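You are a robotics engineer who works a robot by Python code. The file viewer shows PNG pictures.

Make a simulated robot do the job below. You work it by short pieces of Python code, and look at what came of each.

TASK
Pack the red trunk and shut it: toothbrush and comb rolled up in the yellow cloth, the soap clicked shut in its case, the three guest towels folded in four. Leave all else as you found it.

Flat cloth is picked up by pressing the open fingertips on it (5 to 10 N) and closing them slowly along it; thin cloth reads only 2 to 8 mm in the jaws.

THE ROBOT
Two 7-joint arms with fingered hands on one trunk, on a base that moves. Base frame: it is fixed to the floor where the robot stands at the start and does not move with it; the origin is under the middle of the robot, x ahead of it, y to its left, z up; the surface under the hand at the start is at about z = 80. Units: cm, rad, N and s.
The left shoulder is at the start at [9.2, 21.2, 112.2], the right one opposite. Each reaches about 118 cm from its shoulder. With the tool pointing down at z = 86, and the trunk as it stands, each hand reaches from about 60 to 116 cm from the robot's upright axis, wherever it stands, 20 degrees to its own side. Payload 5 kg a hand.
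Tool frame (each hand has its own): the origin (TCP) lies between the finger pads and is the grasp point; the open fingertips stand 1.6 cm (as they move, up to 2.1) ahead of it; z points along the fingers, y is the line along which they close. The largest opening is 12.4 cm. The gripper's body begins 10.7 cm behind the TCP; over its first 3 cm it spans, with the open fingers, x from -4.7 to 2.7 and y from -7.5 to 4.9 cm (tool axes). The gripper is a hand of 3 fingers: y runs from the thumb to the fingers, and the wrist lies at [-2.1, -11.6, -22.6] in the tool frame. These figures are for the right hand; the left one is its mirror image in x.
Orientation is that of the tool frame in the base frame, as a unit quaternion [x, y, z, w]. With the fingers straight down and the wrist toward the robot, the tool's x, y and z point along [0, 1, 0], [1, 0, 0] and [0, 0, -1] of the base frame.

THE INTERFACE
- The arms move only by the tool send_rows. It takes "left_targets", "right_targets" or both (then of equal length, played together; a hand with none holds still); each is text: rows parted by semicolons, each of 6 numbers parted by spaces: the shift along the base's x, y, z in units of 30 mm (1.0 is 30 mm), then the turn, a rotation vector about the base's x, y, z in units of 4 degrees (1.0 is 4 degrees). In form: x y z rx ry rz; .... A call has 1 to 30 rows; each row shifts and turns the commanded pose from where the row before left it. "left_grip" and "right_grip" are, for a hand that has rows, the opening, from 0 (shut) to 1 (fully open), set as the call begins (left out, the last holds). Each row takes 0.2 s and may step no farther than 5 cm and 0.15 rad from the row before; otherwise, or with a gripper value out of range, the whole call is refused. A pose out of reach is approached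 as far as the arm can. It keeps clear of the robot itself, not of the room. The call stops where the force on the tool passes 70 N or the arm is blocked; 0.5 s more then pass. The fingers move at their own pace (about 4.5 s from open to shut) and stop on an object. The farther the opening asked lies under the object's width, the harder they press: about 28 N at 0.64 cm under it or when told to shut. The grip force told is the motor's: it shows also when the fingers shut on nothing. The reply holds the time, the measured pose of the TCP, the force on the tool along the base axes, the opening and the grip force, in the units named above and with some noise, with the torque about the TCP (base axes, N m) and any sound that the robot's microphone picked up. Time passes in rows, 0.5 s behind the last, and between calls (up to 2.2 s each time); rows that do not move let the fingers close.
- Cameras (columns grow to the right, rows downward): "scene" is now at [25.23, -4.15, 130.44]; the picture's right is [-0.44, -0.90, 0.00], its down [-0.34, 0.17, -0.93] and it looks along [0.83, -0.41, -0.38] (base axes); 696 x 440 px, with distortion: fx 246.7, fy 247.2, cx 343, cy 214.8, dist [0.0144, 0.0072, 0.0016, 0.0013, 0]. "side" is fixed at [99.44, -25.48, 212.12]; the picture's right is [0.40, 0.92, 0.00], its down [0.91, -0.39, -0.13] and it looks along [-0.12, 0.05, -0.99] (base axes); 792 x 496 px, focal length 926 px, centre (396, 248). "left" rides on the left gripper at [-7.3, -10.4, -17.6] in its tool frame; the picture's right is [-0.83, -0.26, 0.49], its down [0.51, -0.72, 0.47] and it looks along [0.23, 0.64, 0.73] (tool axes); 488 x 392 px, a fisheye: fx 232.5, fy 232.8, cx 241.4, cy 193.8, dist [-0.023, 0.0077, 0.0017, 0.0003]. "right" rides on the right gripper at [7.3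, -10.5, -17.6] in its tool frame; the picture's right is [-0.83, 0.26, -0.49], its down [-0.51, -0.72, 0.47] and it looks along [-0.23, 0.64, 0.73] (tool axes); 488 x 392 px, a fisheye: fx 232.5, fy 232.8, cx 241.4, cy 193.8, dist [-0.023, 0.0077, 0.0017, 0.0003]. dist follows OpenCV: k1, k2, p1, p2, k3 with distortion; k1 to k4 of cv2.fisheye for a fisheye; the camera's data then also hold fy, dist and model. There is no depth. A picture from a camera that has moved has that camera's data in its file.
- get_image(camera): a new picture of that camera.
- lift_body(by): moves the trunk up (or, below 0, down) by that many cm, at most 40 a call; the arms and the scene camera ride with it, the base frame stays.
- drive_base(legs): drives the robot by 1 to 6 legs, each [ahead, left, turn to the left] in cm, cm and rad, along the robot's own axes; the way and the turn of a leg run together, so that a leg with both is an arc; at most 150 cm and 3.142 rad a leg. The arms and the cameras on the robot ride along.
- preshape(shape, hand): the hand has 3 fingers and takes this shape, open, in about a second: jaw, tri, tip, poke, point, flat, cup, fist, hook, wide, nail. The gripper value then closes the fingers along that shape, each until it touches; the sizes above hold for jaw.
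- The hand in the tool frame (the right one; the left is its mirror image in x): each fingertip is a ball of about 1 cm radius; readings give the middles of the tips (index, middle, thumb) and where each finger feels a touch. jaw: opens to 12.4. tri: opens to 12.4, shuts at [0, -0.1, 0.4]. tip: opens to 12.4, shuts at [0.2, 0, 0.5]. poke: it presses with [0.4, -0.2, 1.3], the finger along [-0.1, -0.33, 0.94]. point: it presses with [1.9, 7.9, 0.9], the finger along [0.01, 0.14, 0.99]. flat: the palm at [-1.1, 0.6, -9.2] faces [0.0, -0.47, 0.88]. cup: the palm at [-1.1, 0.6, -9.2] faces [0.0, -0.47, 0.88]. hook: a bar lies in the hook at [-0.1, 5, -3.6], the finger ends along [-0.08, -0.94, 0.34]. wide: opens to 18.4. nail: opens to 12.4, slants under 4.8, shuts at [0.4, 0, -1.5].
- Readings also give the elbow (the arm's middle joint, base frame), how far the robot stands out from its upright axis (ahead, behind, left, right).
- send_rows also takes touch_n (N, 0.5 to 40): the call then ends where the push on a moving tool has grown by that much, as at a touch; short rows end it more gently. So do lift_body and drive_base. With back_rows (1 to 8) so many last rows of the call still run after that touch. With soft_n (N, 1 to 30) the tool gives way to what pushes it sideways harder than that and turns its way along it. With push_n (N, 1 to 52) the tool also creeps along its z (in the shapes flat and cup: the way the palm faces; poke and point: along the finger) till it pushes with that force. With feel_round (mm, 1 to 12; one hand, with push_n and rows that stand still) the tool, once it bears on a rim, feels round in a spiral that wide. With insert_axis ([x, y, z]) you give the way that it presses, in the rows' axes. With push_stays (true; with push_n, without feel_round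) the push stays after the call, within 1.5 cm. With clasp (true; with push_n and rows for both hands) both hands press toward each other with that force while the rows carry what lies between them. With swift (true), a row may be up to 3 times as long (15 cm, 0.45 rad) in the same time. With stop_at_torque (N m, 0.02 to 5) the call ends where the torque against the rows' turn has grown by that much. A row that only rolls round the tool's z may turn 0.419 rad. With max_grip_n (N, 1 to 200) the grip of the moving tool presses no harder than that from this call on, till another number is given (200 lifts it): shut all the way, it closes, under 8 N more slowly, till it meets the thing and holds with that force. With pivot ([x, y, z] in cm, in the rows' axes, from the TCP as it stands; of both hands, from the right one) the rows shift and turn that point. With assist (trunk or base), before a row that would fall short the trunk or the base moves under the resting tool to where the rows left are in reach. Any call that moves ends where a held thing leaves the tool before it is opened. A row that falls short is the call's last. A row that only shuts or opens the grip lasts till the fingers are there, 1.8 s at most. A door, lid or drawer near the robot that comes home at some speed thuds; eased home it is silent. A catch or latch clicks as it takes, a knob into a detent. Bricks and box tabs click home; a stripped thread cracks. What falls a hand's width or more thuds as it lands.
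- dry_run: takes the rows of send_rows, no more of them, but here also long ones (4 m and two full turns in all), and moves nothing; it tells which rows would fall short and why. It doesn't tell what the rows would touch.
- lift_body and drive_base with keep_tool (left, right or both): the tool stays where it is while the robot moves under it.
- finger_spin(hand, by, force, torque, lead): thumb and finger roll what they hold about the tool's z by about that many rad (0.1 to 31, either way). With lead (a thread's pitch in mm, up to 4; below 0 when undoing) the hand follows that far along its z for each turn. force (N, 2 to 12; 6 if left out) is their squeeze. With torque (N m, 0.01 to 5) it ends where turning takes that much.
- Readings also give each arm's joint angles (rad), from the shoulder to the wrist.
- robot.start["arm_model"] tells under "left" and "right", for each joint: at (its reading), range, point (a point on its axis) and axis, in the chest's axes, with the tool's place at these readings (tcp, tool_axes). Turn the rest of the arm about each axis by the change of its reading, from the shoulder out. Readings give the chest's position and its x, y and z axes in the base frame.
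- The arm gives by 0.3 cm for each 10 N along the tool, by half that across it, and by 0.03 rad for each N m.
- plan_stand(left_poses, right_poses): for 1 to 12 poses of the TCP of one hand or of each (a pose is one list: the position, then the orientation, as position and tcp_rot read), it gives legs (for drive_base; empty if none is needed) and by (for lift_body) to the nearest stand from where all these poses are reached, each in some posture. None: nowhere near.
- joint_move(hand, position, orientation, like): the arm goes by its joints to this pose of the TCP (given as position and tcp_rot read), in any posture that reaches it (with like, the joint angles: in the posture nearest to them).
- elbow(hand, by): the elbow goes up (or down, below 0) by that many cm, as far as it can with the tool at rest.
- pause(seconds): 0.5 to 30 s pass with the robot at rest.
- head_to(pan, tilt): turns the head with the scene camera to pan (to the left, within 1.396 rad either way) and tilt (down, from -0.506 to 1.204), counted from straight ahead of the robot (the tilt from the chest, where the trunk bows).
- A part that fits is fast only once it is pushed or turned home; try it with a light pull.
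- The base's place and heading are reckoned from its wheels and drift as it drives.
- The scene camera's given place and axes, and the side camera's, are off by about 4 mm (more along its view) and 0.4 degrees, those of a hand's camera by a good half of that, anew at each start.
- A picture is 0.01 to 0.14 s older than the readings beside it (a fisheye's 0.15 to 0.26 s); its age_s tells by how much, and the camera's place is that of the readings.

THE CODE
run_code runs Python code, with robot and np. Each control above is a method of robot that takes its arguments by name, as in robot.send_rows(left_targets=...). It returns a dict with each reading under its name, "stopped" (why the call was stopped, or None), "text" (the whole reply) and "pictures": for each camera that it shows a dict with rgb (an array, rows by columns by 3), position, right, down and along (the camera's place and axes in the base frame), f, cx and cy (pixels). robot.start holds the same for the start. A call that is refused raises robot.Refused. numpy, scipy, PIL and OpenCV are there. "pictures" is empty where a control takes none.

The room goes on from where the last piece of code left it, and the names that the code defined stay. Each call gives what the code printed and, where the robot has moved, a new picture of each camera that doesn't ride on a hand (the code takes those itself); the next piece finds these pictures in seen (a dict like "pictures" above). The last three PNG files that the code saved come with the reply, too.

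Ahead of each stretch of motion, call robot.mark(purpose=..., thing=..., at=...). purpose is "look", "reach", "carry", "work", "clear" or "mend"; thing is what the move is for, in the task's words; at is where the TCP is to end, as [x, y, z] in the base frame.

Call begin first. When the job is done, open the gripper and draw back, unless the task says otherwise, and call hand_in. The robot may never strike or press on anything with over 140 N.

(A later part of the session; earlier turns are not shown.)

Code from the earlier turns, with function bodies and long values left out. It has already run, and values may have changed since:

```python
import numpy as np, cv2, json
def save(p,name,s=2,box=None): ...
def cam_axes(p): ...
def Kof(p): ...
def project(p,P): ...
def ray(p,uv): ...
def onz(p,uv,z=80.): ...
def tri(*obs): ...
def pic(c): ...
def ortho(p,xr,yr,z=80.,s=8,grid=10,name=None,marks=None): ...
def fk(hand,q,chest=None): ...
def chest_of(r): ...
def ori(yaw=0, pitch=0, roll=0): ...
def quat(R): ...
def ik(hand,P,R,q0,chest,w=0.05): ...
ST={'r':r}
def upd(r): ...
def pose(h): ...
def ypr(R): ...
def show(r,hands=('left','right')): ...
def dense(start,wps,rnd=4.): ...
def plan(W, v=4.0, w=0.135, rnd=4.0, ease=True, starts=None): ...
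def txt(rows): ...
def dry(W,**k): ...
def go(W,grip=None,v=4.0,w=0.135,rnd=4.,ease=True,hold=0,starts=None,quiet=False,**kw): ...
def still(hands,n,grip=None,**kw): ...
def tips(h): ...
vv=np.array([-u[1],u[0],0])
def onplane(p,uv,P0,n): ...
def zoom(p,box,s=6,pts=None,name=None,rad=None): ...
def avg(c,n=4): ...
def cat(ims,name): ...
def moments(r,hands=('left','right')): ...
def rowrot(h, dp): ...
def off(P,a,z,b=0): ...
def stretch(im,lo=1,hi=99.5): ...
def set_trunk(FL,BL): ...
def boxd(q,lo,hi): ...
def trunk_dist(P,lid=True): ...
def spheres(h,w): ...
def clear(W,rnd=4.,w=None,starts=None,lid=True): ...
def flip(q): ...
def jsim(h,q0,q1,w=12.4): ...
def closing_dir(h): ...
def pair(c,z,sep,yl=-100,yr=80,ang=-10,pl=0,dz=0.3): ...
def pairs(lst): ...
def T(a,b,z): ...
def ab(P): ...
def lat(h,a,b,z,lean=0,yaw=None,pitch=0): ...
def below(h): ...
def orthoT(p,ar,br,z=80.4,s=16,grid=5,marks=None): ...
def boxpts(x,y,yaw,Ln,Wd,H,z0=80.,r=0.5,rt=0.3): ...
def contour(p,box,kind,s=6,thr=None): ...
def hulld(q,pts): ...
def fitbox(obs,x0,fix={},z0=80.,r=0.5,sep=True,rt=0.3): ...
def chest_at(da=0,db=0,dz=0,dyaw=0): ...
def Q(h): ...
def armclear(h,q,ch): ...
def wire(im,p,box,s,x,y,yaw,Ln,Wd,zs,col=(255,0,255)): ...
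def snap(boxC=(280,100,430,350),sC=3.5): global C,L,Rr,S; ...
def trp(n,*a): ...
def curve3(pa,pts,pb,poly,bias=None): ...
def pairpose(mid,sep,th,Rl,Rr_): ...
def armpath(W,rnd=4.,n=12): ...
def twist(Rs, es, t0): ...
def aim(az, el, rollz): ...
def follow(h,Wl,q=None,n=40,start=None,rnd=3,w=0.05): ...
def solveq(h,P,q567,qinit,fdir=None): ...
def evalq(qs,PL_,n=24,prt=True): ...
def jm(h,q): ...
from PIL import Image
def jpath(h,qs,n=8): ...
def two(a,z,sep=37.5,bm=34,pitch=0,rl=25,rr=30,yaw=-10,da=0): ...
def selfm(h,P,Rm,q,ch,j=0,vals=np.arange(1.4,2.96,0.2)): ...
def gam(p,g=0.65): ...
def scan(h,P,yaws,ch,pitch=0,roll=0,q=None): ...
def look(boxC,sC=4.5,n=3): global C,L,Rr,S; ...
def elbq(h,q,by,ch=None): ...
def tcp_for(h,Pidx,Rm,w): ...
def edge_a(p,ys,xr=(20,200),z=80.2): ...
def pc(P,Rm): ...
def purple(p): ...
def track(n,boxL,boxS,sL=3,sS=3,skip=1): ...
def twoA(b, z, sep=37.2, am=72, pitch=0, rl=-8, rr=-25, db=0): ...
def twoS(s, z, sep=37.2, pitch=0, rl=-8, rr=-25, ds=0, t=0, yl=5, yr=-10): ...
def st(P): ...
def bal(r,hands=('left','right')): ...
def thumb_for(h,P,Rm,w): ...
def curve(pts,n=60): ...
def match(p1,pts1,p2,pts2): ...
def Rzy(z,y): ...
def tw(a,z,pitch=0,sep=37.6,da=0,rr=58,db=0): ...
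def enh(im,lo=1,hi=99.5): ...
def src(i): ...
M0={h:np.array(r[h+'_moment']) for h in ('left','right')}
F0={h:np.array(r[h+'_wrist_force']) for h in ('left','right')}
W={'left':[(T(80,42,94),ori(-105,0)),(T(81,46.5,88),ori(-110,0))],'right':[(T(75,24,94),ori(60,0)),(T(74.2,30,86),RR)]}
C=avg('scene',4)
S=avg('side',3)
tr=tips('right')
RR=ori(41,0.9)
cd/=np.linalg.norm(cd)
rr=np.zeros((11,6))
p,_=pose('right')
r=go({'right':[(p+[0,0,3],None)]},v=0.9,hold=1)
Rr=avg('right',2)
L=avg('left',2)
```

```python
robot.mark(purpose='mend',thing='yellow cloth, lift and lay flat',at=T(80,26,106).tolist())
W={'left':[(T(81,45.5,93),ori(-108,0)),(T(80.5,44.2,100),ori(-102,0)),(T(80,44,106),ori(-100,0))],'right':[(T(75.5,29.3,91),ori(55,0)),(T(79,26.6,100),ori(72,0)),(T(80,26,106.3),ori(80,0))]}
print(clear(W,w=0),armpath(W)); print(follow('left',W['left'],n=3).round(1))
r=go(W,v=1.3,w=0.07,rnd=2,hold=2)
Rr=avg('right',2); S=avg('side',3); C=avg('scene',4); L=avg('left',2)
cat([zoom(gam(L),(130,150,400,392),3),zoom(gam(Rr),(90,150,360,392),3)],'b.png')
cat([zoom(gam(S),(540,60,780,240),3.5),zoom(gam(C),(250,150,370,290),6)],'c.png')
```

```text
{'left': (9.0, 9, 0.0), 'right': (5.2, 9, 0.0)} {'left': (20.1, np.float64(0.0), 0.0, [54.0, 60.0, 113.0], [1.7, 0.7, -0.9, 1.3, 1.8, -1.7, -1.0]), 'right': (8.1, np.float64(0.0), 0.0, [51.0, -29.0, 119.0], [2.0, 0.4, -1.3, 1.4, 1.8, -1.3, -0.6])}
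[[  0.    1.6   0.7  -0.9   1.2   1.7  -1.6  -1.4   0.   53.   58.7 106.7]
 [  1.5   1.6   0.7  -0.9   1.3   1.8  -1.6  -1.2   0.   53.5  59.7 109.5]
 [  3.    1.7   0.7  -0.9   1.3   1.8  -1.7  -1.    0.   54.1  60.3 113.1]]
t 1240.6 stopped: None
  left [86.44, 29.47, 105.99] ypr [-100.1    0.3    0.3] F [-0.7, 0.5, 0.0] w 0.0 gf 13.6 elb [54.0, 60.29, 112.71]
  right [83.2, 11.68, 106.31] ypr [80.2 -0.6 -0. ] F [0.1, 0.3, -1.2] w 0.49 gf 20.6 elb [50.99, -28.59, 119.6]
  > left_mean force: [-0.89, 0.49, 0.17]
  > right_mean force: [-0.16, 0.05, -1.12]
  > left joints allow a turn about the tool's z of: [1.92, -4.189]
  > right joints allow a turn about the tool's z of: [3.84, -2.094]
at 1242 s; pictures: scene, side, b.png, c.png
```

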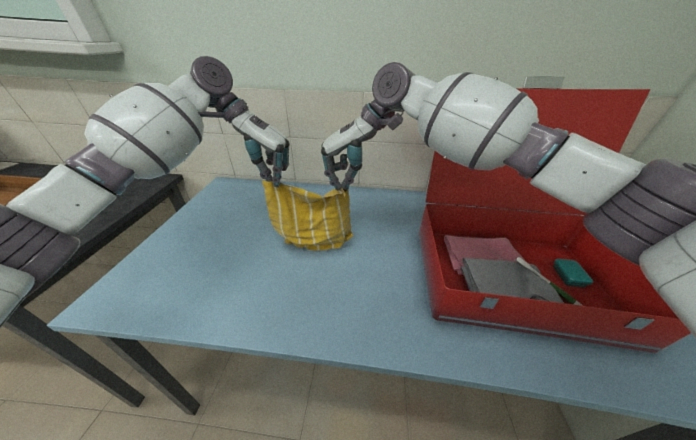

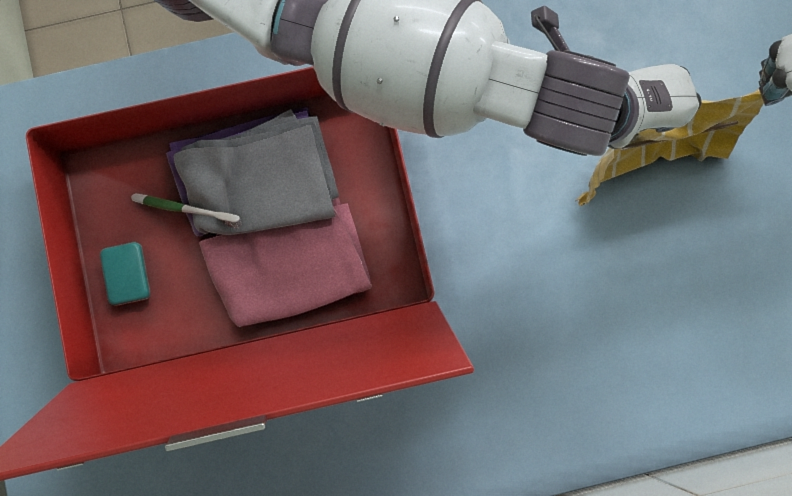

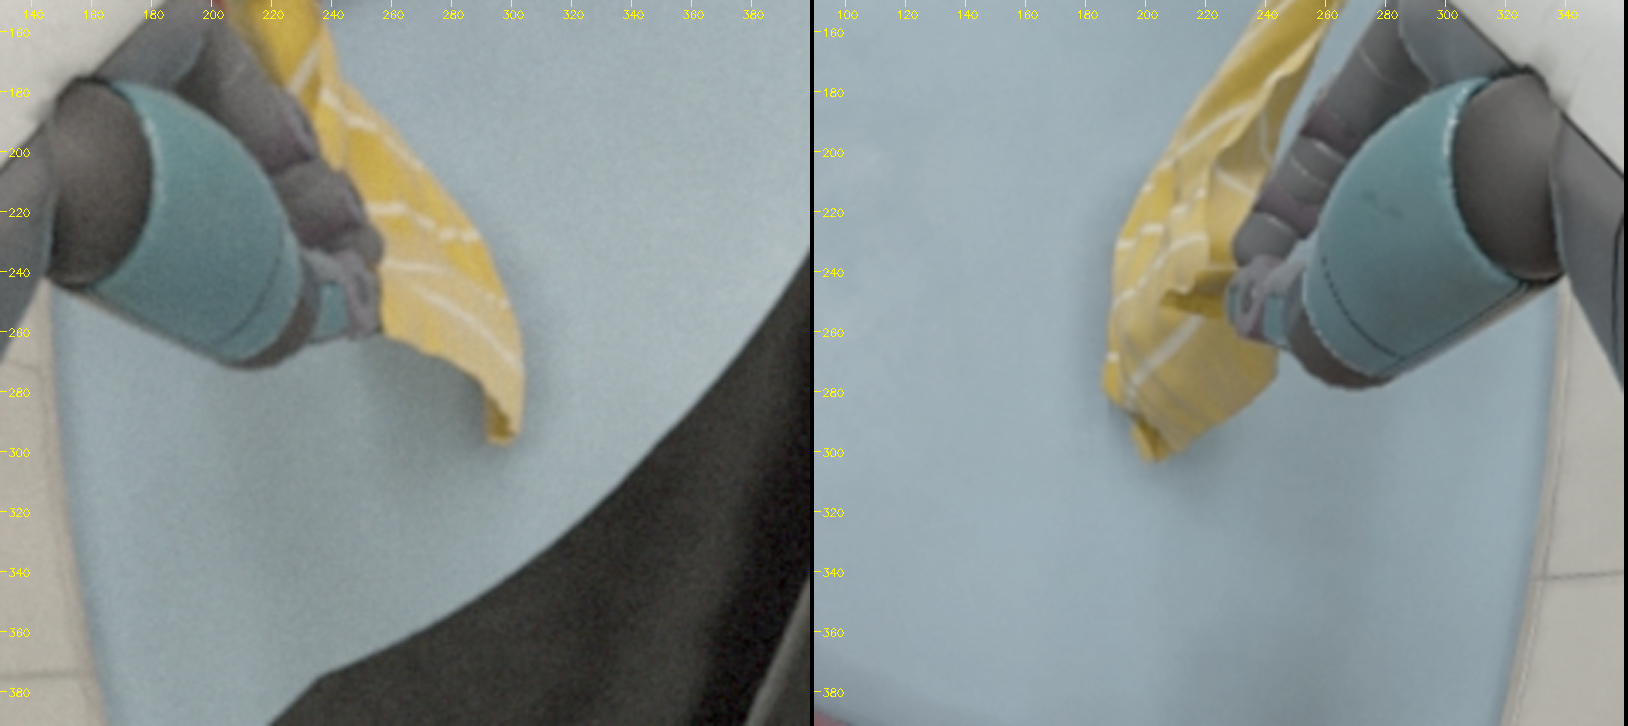

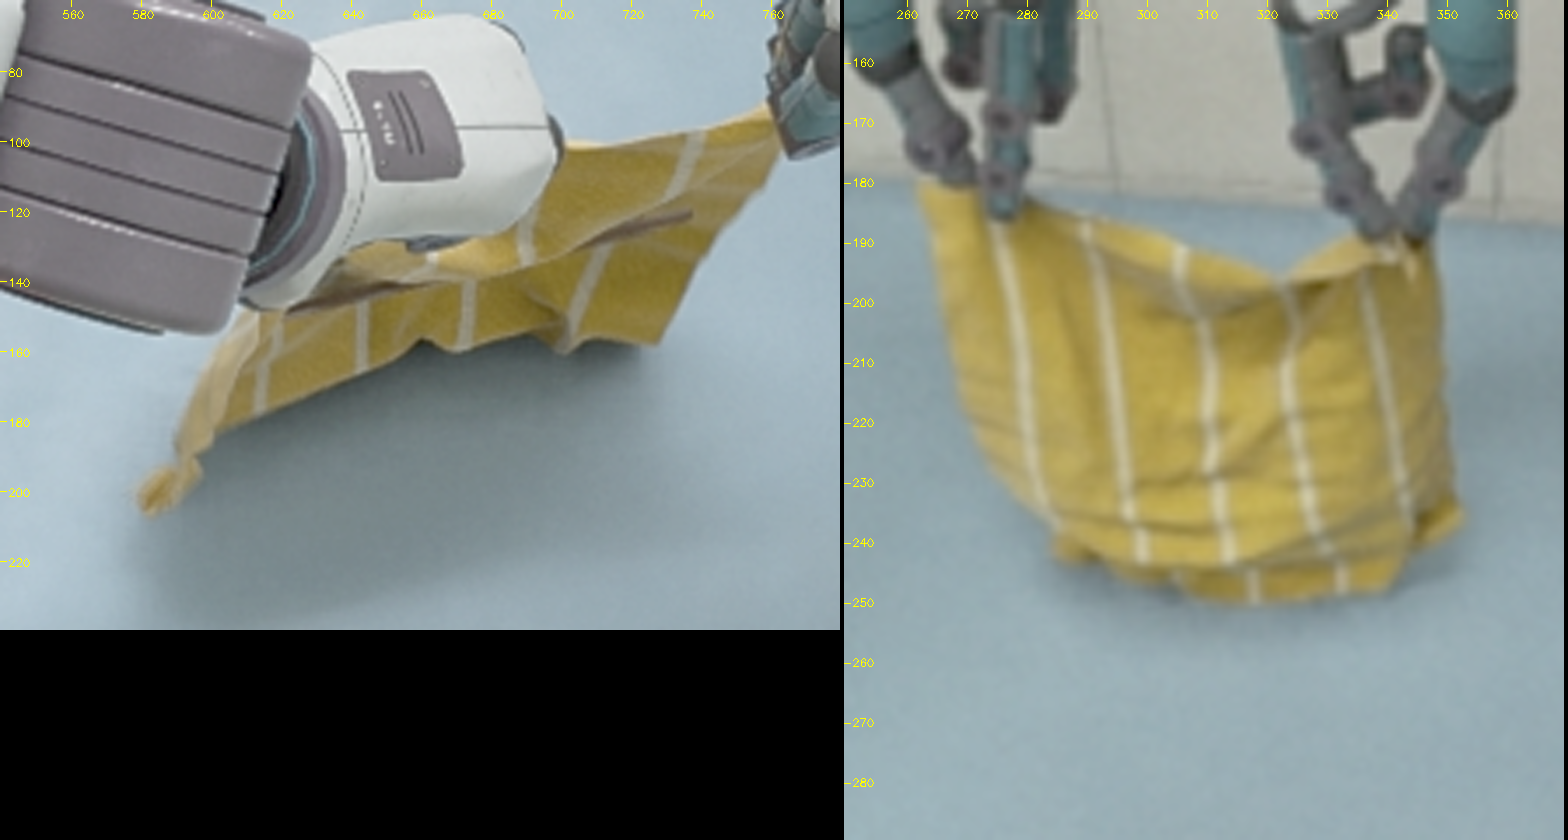

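```python
S=avg('side',6); C=avg('scene',8); Rr=avg('right',4); L=avg('left',4)
Image.fromarray(enh(zoom(gam(S),(570,80,775,215),7))).save('a.png')
Image.fromarray(enh(zoom(gam(C),(255,175,360,258),11))).save('b.png')
cat([enh(zoom(gam(L),(195,130,320,305),5)),enh(zoom(gam(Rr),(170,130,280,310),5))],'c.png')
for uv in [(736,120),(622,147)]:
    print(uv)
    for z in [86,88,90,92,94,96]:
        P=np.ravel(onz(S,uv,z)); print('  ',z,ab(P),'C',project(C,np.atleast_2d(P)).round(0))
```

```text
(736, 120)
   86 [79.9 46.4] C [[278. 235.]]
   88 [80.2 45.6] C [[280. 230.]]
   90 [80.6 44.7] C [[282. 225.]]
   92 [81.  43.8] C [[284. 219.]]
   94 [81.3 43. ] C [[286. 214.]]
   96 [81.7 42.1] C [[288. 208.]]
(622, 147)
   86 [79.9 29.9] C [[328. 240.]]
   88 [80.3 29.3] C [[330. 235.]]
   90 [80.6 28.7] C [[332. 229.]]
   92 [81.  28.1] C [[334. 223.]]
   94 [81.4 27.5] C [[336. 218.]]
   96 [81.7 26.9] C [[338. 212.]]
at 1245 s; pictures: a.png, b.png, c.png
```

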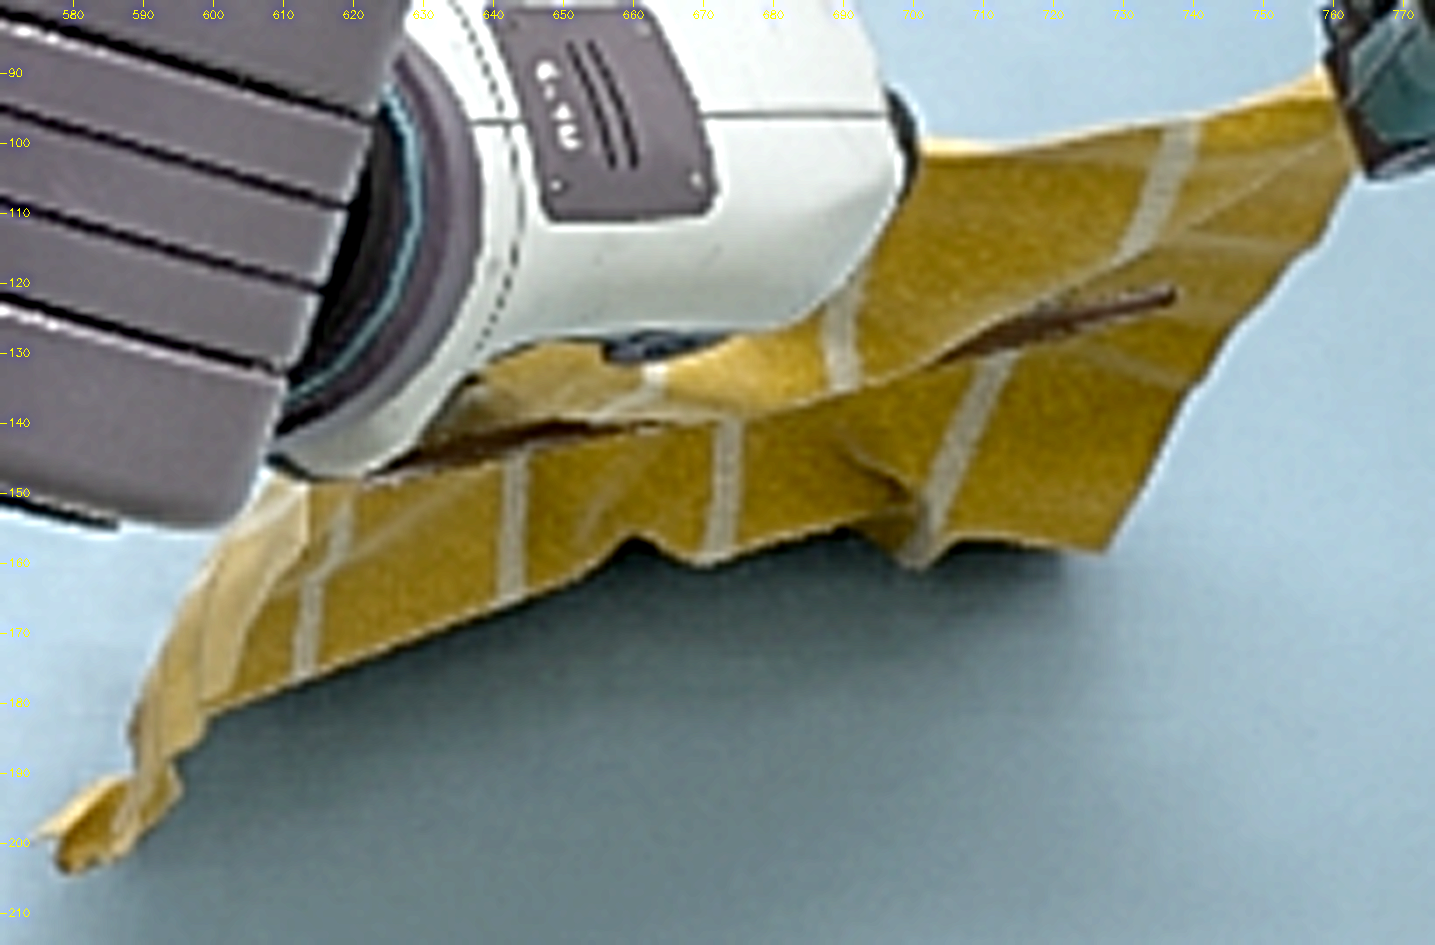

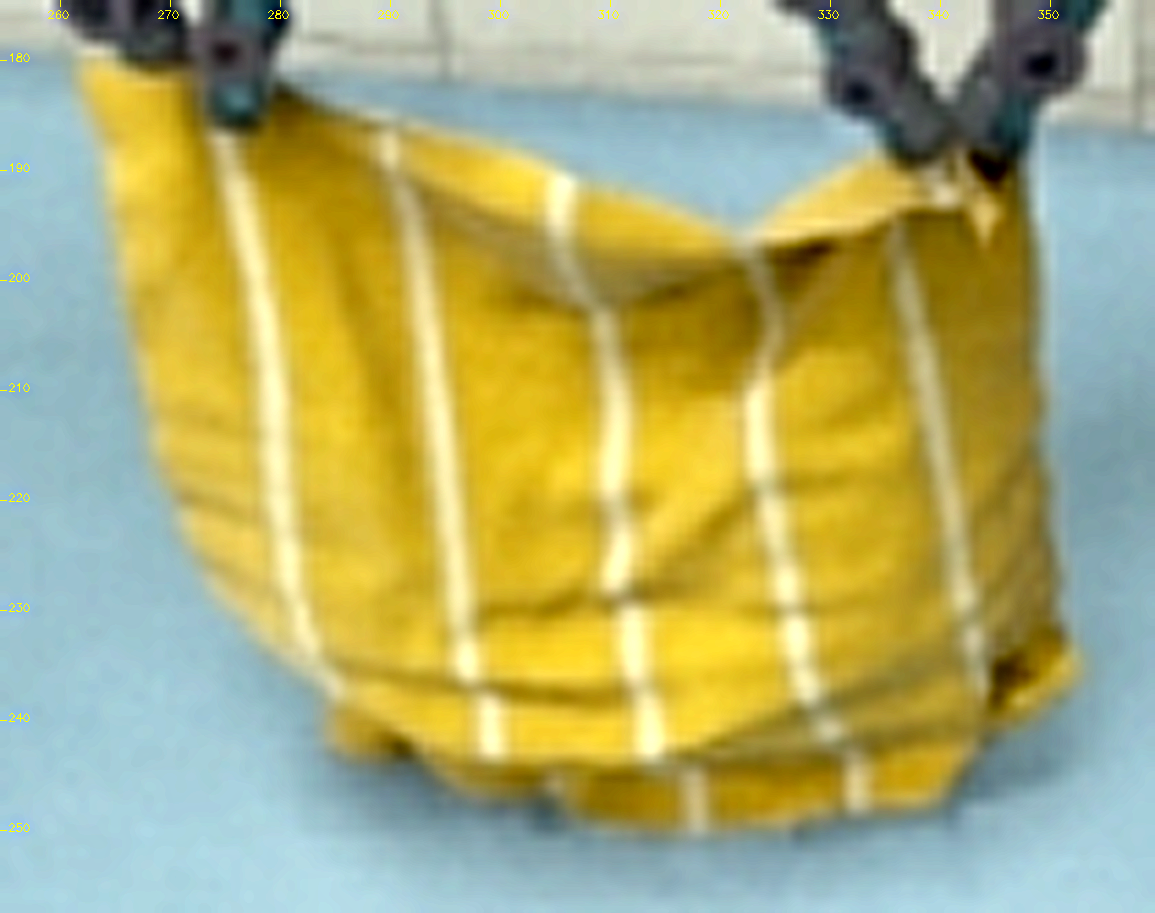

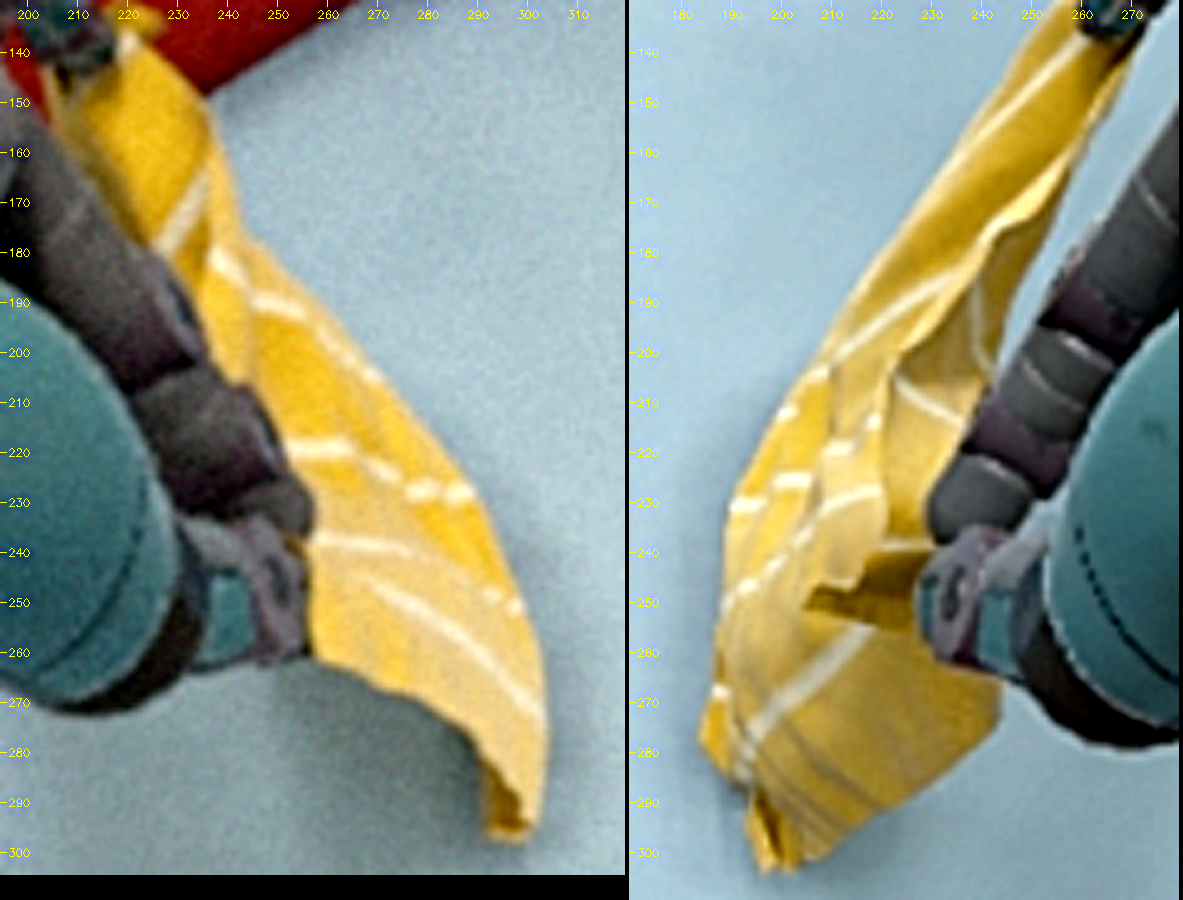

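```python
def two2(a,z,sep=19.4,bc=34.5,lean=0): return lat('left',a,bc+sep/2,z,lean),lat('right',a,bc-sep/2,z,lean)
W=pairs([two2(75,100.7,19),two2(68,93),two2(61.5,85.8),two2(58,82.9)])
print(clear(W,w=0),armpath(W)); d=dry(W,v=1.6,rnd=2)
print(follow('left',W['left'],n=3).round(1)); print(follow('right',W['right'],n=3).round(1))
if 'every row' in d['text']:
    robot.mark(purpose='mend',thing='yellow cloth, lay flat',at=W['right'][-1][0].tolist())
    r=go(W,v=1.6,rnd=2,hold=1)
    Rr=avg('right',2); S=avg('side',4); C=avg('scene',4); L=avg('left',2)
    cat([enh(orthoT(S,(52,88),(16,54),z=80.4,s=24)),enh(orthoT(C,(52,88),(16,54),z=80.4,s=24))],'c.png')
    cat([zoom(gam(L),(30,100,330,392),2.8),zoom(gam(Rr),(160,100,460,392),2.8)],'b.png')
```

```text
{'left': (3.8, 9, 4.0), 'right': (4.1, 9, 4.0)} {'left': (18.4, np.float64(4.0), 0.0, [36.0, 75.0, 106.0], [1.2, 1.1, -0.9, 1.9, 1.7, -1.2, -1.0]), 'right': (7.1, np.float64(4.0), 0.0, [42.0, -37.0, 107.0], [1.7, 0.6, -1.5, 2.0, 1.4, -0.9, -0.3])}
22 rows: every row is in reach
left fingertips at the last pose, as now bent (base frame): [[63.9, 32.8, 82.3], [66.2, 33.5, 89.9], [64.8, 34.5, 82.4]]
right fingertips at the last pose, as now bent (base frame): [[61.4, 15.3, 82.8], [62.6, 13.8, 90.3], [61.6, 13.6, 83.0]]
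[[  0.    1.7   0.7  -0.9   1.3   1.8  -1.7  -1.    0.   54.   60.3 112.7]
 [  2.    1.4   1.   -0.9   1.7   1.8  -1.4  -1.    0.   44.4  69.4 107.2]
 [  4.    1.2   1.1  -0.9   1.9   1.8  -1.2  -1.    0.   36.6  74.8 106.7]]
[[  0.    2.    0.4  -1.3   1.4   1.8  -1.3  -0.6   0.   51.  -28.6 119.6]
 [  2.    1.8   0.6  -1.4   1.8   1.6  -1.1  -0.4   0.   45.6 -35.1 112.4]
 [  4.    1.6   0.6  -1.5   2.    1.4  -0.9  -0.3   0.   41.8 -37.1 106.7]]
t 1252.6 stopped: None
  left [64.84, 33.43, 82.89] ypr [-100.     0.2   -0.1] F [-0.8, 0.5, 0.3] w 0.0 gf 13.8 elb [36.6, 74.68, 106.48]
  right [61.53, 14.37, 83.22] ypr [80.   0.3  0.1] F [-0.1, 0.0, -0.9] w 0.49 gf 19.6 elb [42.11, -37.3, 107.61]
  > left joints allow a turn about the tool's z of: [2.618, -2.443]
  > right joints allow a turn about the tool's z of: [2.793, -2.967]
at 1254 s; pictures: scene, side, c.png, b.png
```

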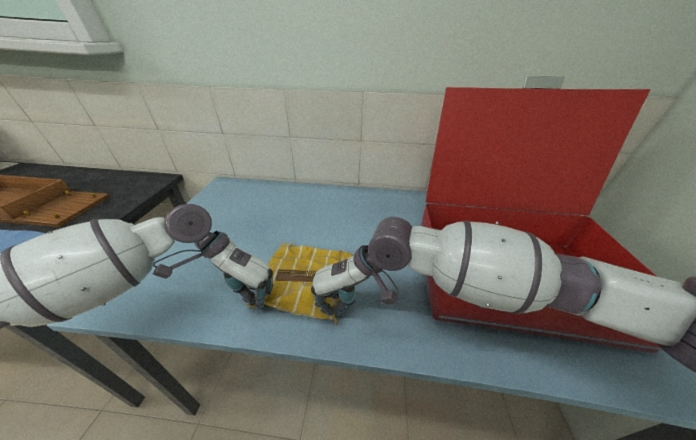

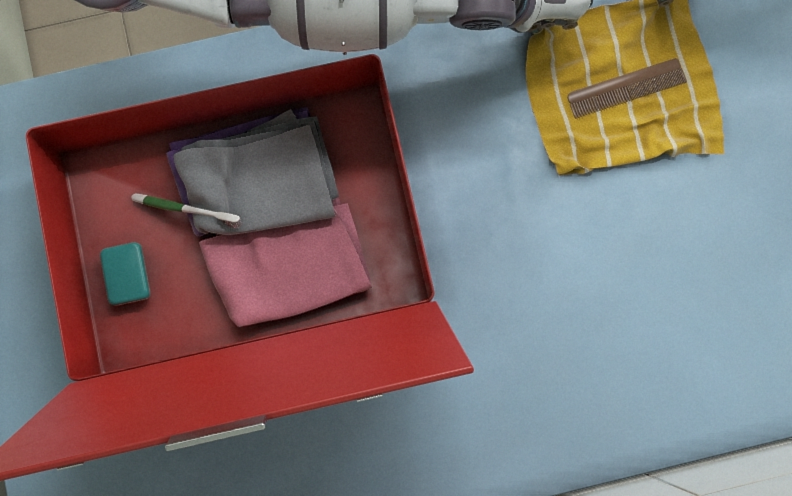

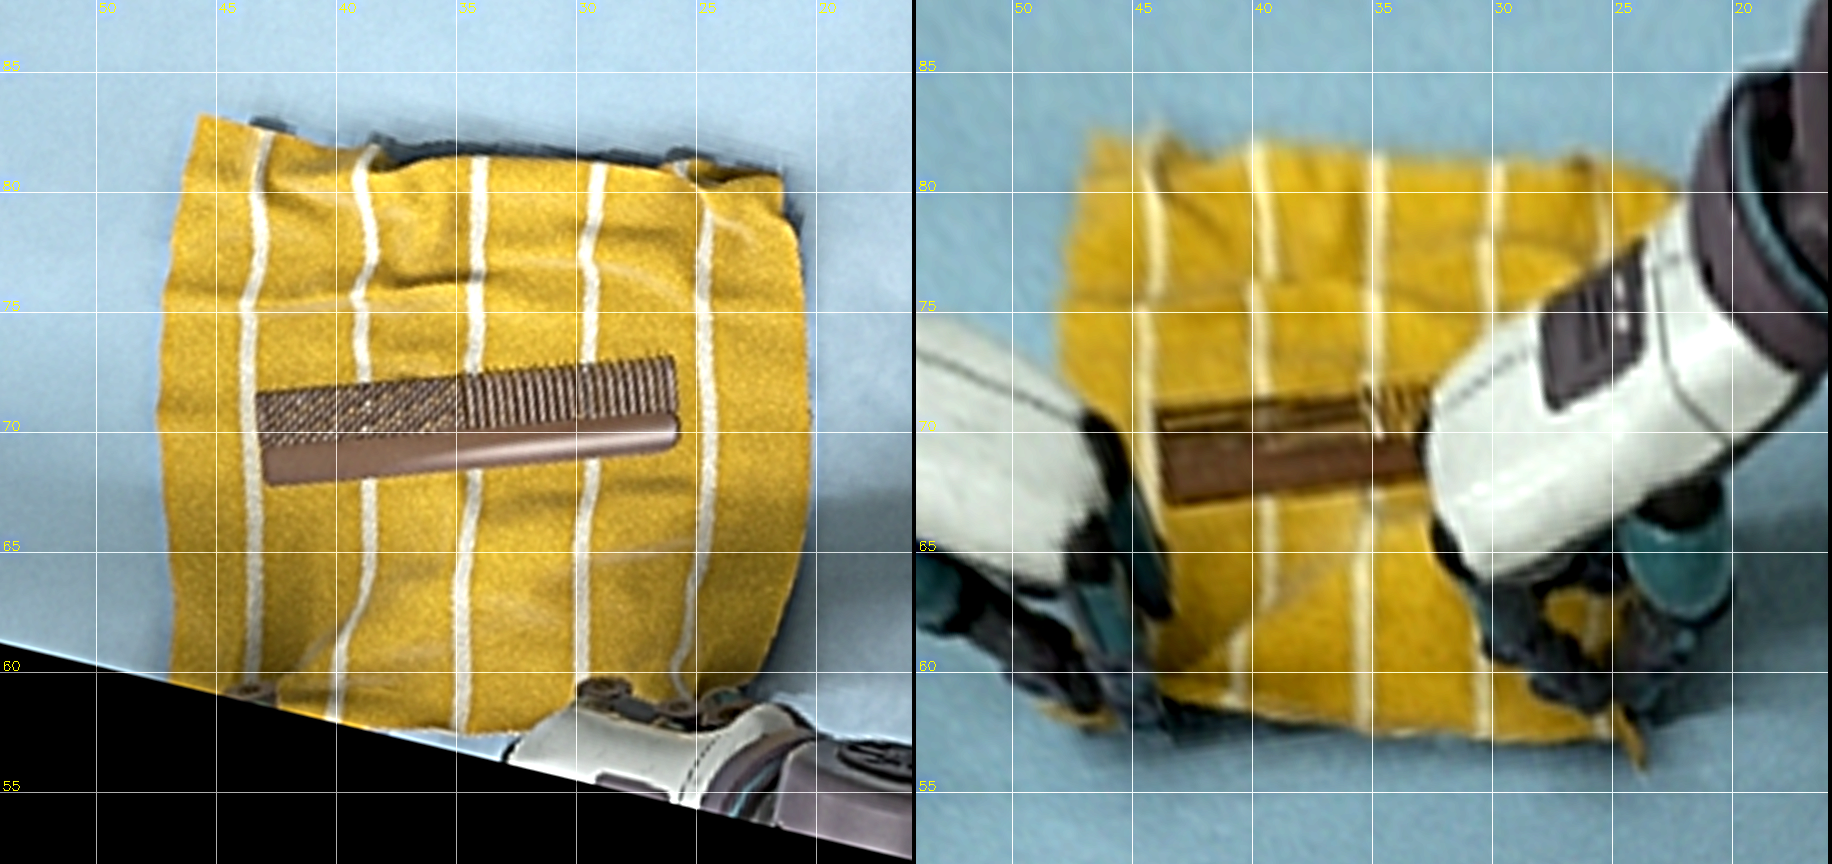

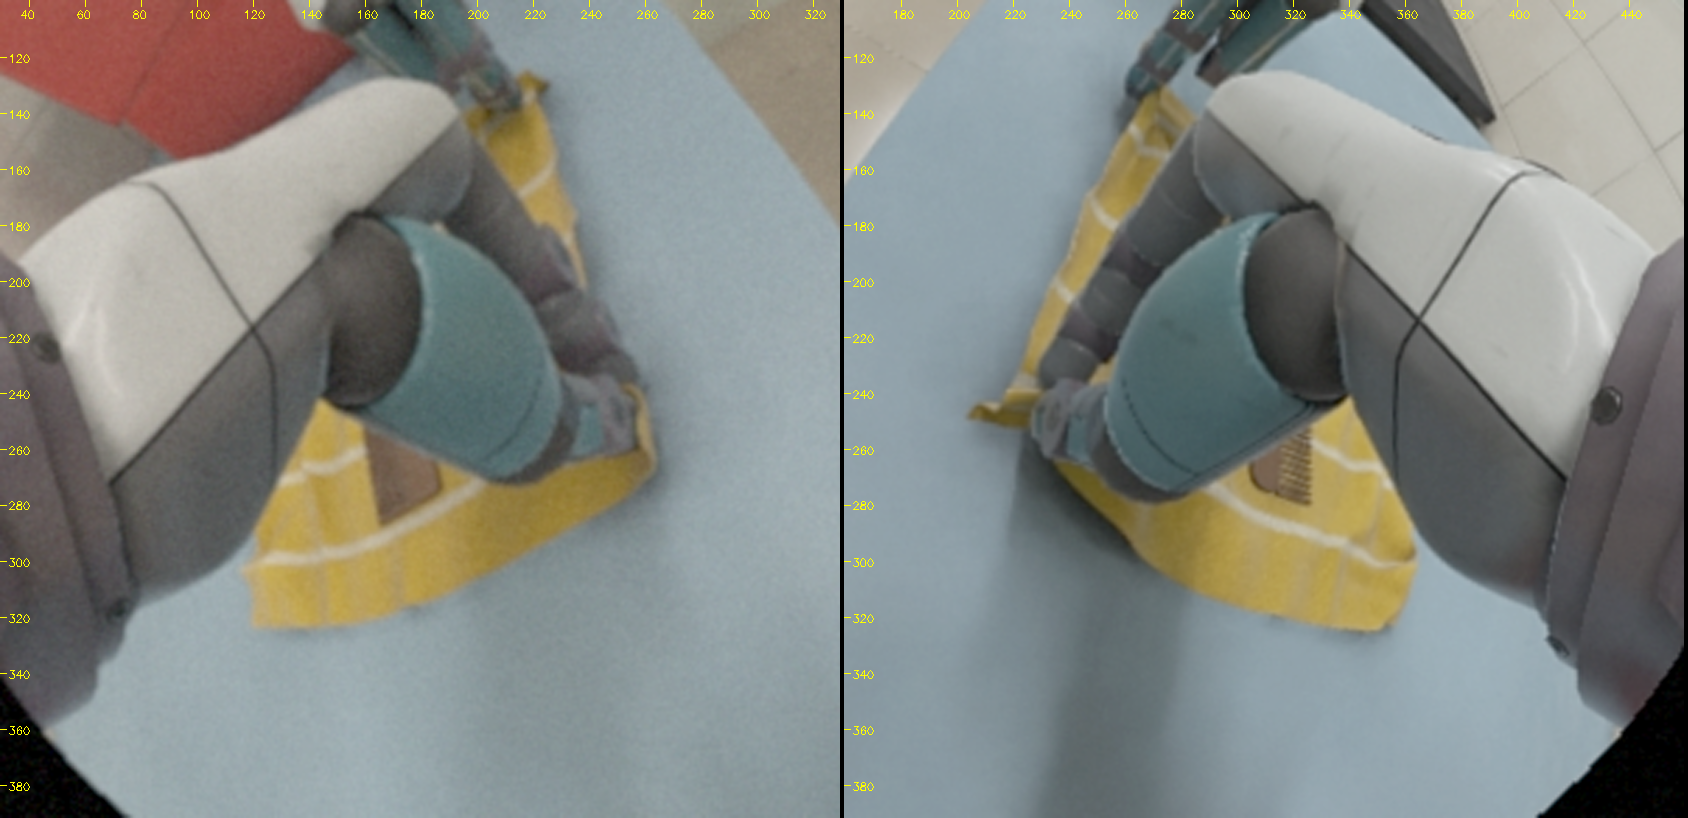

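```python
robot.mark(purpose='clear',thing='yellow cloth',at=T(58,23,87).tolist())
M0={h:np.array(ST['r'][h+'_moment']) for h in ('left','right')}; F0={h:np.array(ST['r'][h+'_wrist_force']) for h in ('left','right')}
r=go({'left':[(T(57.8,44.2,81.7),ori(-100,0.4))],'right':[(T(57.8,24.8,82.0),ori(80,0.9))]},v=0.6,ease=False,hold=3,push_n=3); bal(r)
rl=np.zeros((9,6)); rr=np.zeros((9,6)); rl[2:8,:3]=vv*1.5/6/3; rr[2:9,:3]=-vv*1.8/7/3
r=show(robot.send_rows(left_targets=txt(rl),right_targets=txt(rr),left_grip=3.2/12.4,right_grip=4.1/12.4,push_n=3)); bal(r)
Wl=[(T(57.8,45.8,86),ori(-100,0)),(T(64,50,91),ori(-100,0)),(T(71,52,92),ori(-100,0)),(T(77,52,92),ori(-100,0))]
Wr=[(T(57.8,23,87),ori(80,0)),(T(60,19,101),ori(55,3)),(T(66,-5,106),ori(10,5)),(T(71,-29,103),ori(-28,4))]
W={'left':Wl,'right':Wr}
print(clear(W,w=4.2,rnd=5),armpath(W)); d=dry(W,v=3.6,w=0.12,rnd=5); print(follow('right',Wr,n=6).round(1))
```

```text
t 1255.2 stopped: None
  left [64.54, 33.45, 81.54] ypr [-100.1    0.2   -0.1] F [-0.4, 0.5, 2.5] w 0.0 gf 13.9 elb [36.29, 74.62, 106.1]
  right [61.24, 14.44, 81.81] ypr [80.   1.1 -0.3] F [0.5, 0.2, 4.1] w 0.49 gf 19.9 elb [41.48, -37.4, 106.59]
  > left_mean force: [-0.44, 0.13, 4.66]
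  > left_touch: [-, -, [-0.71, -1.43, 1.73]]
  > right_mean force: [1.04, 0.73, 5.01]
  > right_touch: [[0.76, 1.04, 1.56], -, -]
  > left joints allow a turn about the tool's z of: [2.618, -2.443]
  > right joints allow a turn about the tool's z of: [1.92, -2.967]
  load at tool y: {'left': -3.7, 'right': 0.9}
t 1258.1 stopped: None
  left [64.75, 34.98, 81.46] ypr [-100.1    0.4   -0.1] F [-1.5, 0.7, 4.1] w 3.54 gf 0.1 elb [35.69, 75.21, 106.5]
  right [60.93, 12.73, 81.89] ypr [80.   1.1 -0.3] F [-0.1, 1.3, 2.7] w 2.09 gf 1.0 elb [40.41, -38.71, 106.9]
  > left_touch: [[-0.47, 2.86, 1.66], -, [-0.48, -3.26, 1.56]]
  > right_touch: [[0.64, 2.4, 1.69], -, [0.56, -2.13, 1.66]]
  > left joints allow a turn about the tool's z of: [2.443, -3.316]
  > right joints allow a turn about the tool's z of: [1.92, -2.967]
  load at tool y: {'left': 0.5, 'right': 1.4}
{'left': (2.3, 9, 0.0), 'right': (2.7, 9, 0.0)} {'left': (16.9, np.float64(0.0), 0.0, [48.0, 65.0, 108.0], [1.5, 0.9, -0.9, 1.3, 1.8, -1.5, -1.2]), 'right': (5.8, np.float64(0.0), 0.0, [12.0, -54.0, 121.0], [1.8, 1.4, -1.3, 2.1, 1.0, -1.3, 1.1])}
21 rows: every row is in reach
left fingertips at the last pose, as now bent (base frame): [[84.3, 35.3, 91.3], [86.2, 38.1, 97.5], [85.4, 40.7, 91.5]]
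right fingertips at the last pose, as now bent (base frame): [[67.0, -41.9, 102.5], [63.6, -41.7, 108.8], [63.4, -40.2, 102.4]]
[[  0.    1.6   0.7  -1.5   2.    1.4  -0.9  -0.3   0.   40.4 -38.6 106.9]
 [  0.8   1.7   0.7  -1.5   2.    1.4  -1.   -0.3   0.   41.1 -38.9 109. ]
 [  1.6   1.8   0.8  -1.4   2.1   1.3  -1.    0.1   0.   39.5 -41.8 113.2]
 [  2.4   1.8   1.   -1.3   2.3   1.2  -1.1   0.5   0.   31.2 -48.4 117.3]
 [  3.2   1.8   1.3  -1.2   2.3   1.1  -1.2   0.8   0.   18.5 -53.4 120.3]
 [  4.    1.8   1.4  -1.2   2.1   1.   -1.3   1.1   0.   11.9 -54.4 121.2]]
at 1258 s; pictures: scene, side
```

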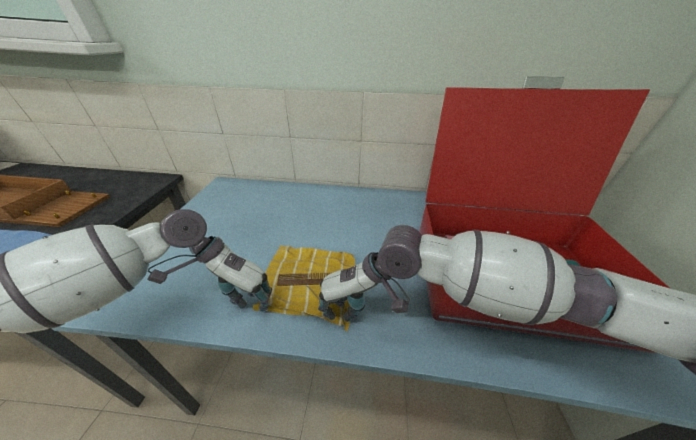

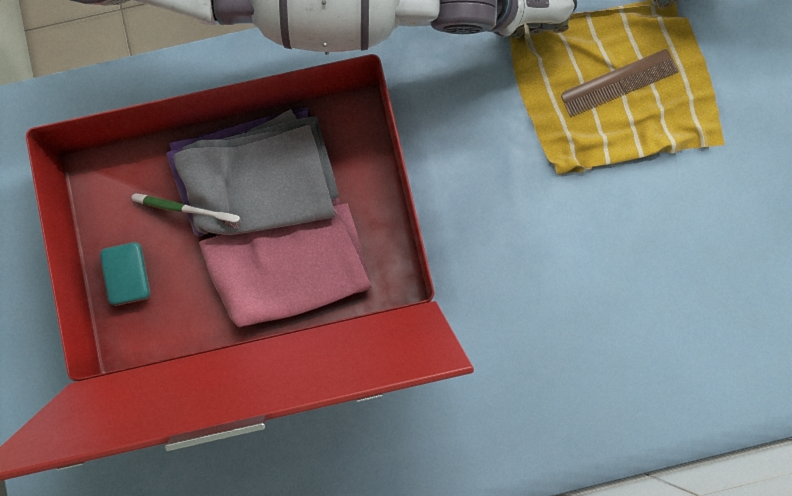

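```python
robot.mark(purpose='reach',thing='toothbrush',at=T(73,-34,83).tolist())
r=go(W,v=3.6,w=0.12,rnd=5)
r=upd(robot.preshape(shape='jaw',hand='right'))
Rr=avg('right',4); S=avg('side',4); C=avg('scene',4); L=avg('left',3)
cat([enh(orthoT(S,(52,88),(16,54),z=80.4,s=24)),enh(orthoT(C,(52,88),(16,54),z=80.4,s=24))],'c.png')
cat([zoom(gam(Rr),(130,150,380,392),3.4),zoom(gam(S),(115,165,265,250),6)],'b.png')
```

```text
t 1262.9 stopped: None
  left [84.85, 37.88, 91.84] ypr [-100.1   -0.3   -0.3] F [-1.1, 0.4, 0.2] w 3.28 gf 0.0 elb [48.59, 65.31, 107.4]
  right [64.88, -40.98, 102.83] ypr [-28.3   3.8   0.4] F [-0.5, 0.0, -1.1] w 4.09 gf 0.1 elb [11.79, -54.42, 121.09]
  > left joints allow a turn about the tool's z of: [1.92, -3.84]
  > right joints allow a turn about the tool's z of: [2.094, -3.84]
at 1264 s; pictures: scene, side, c.png, b.png
```

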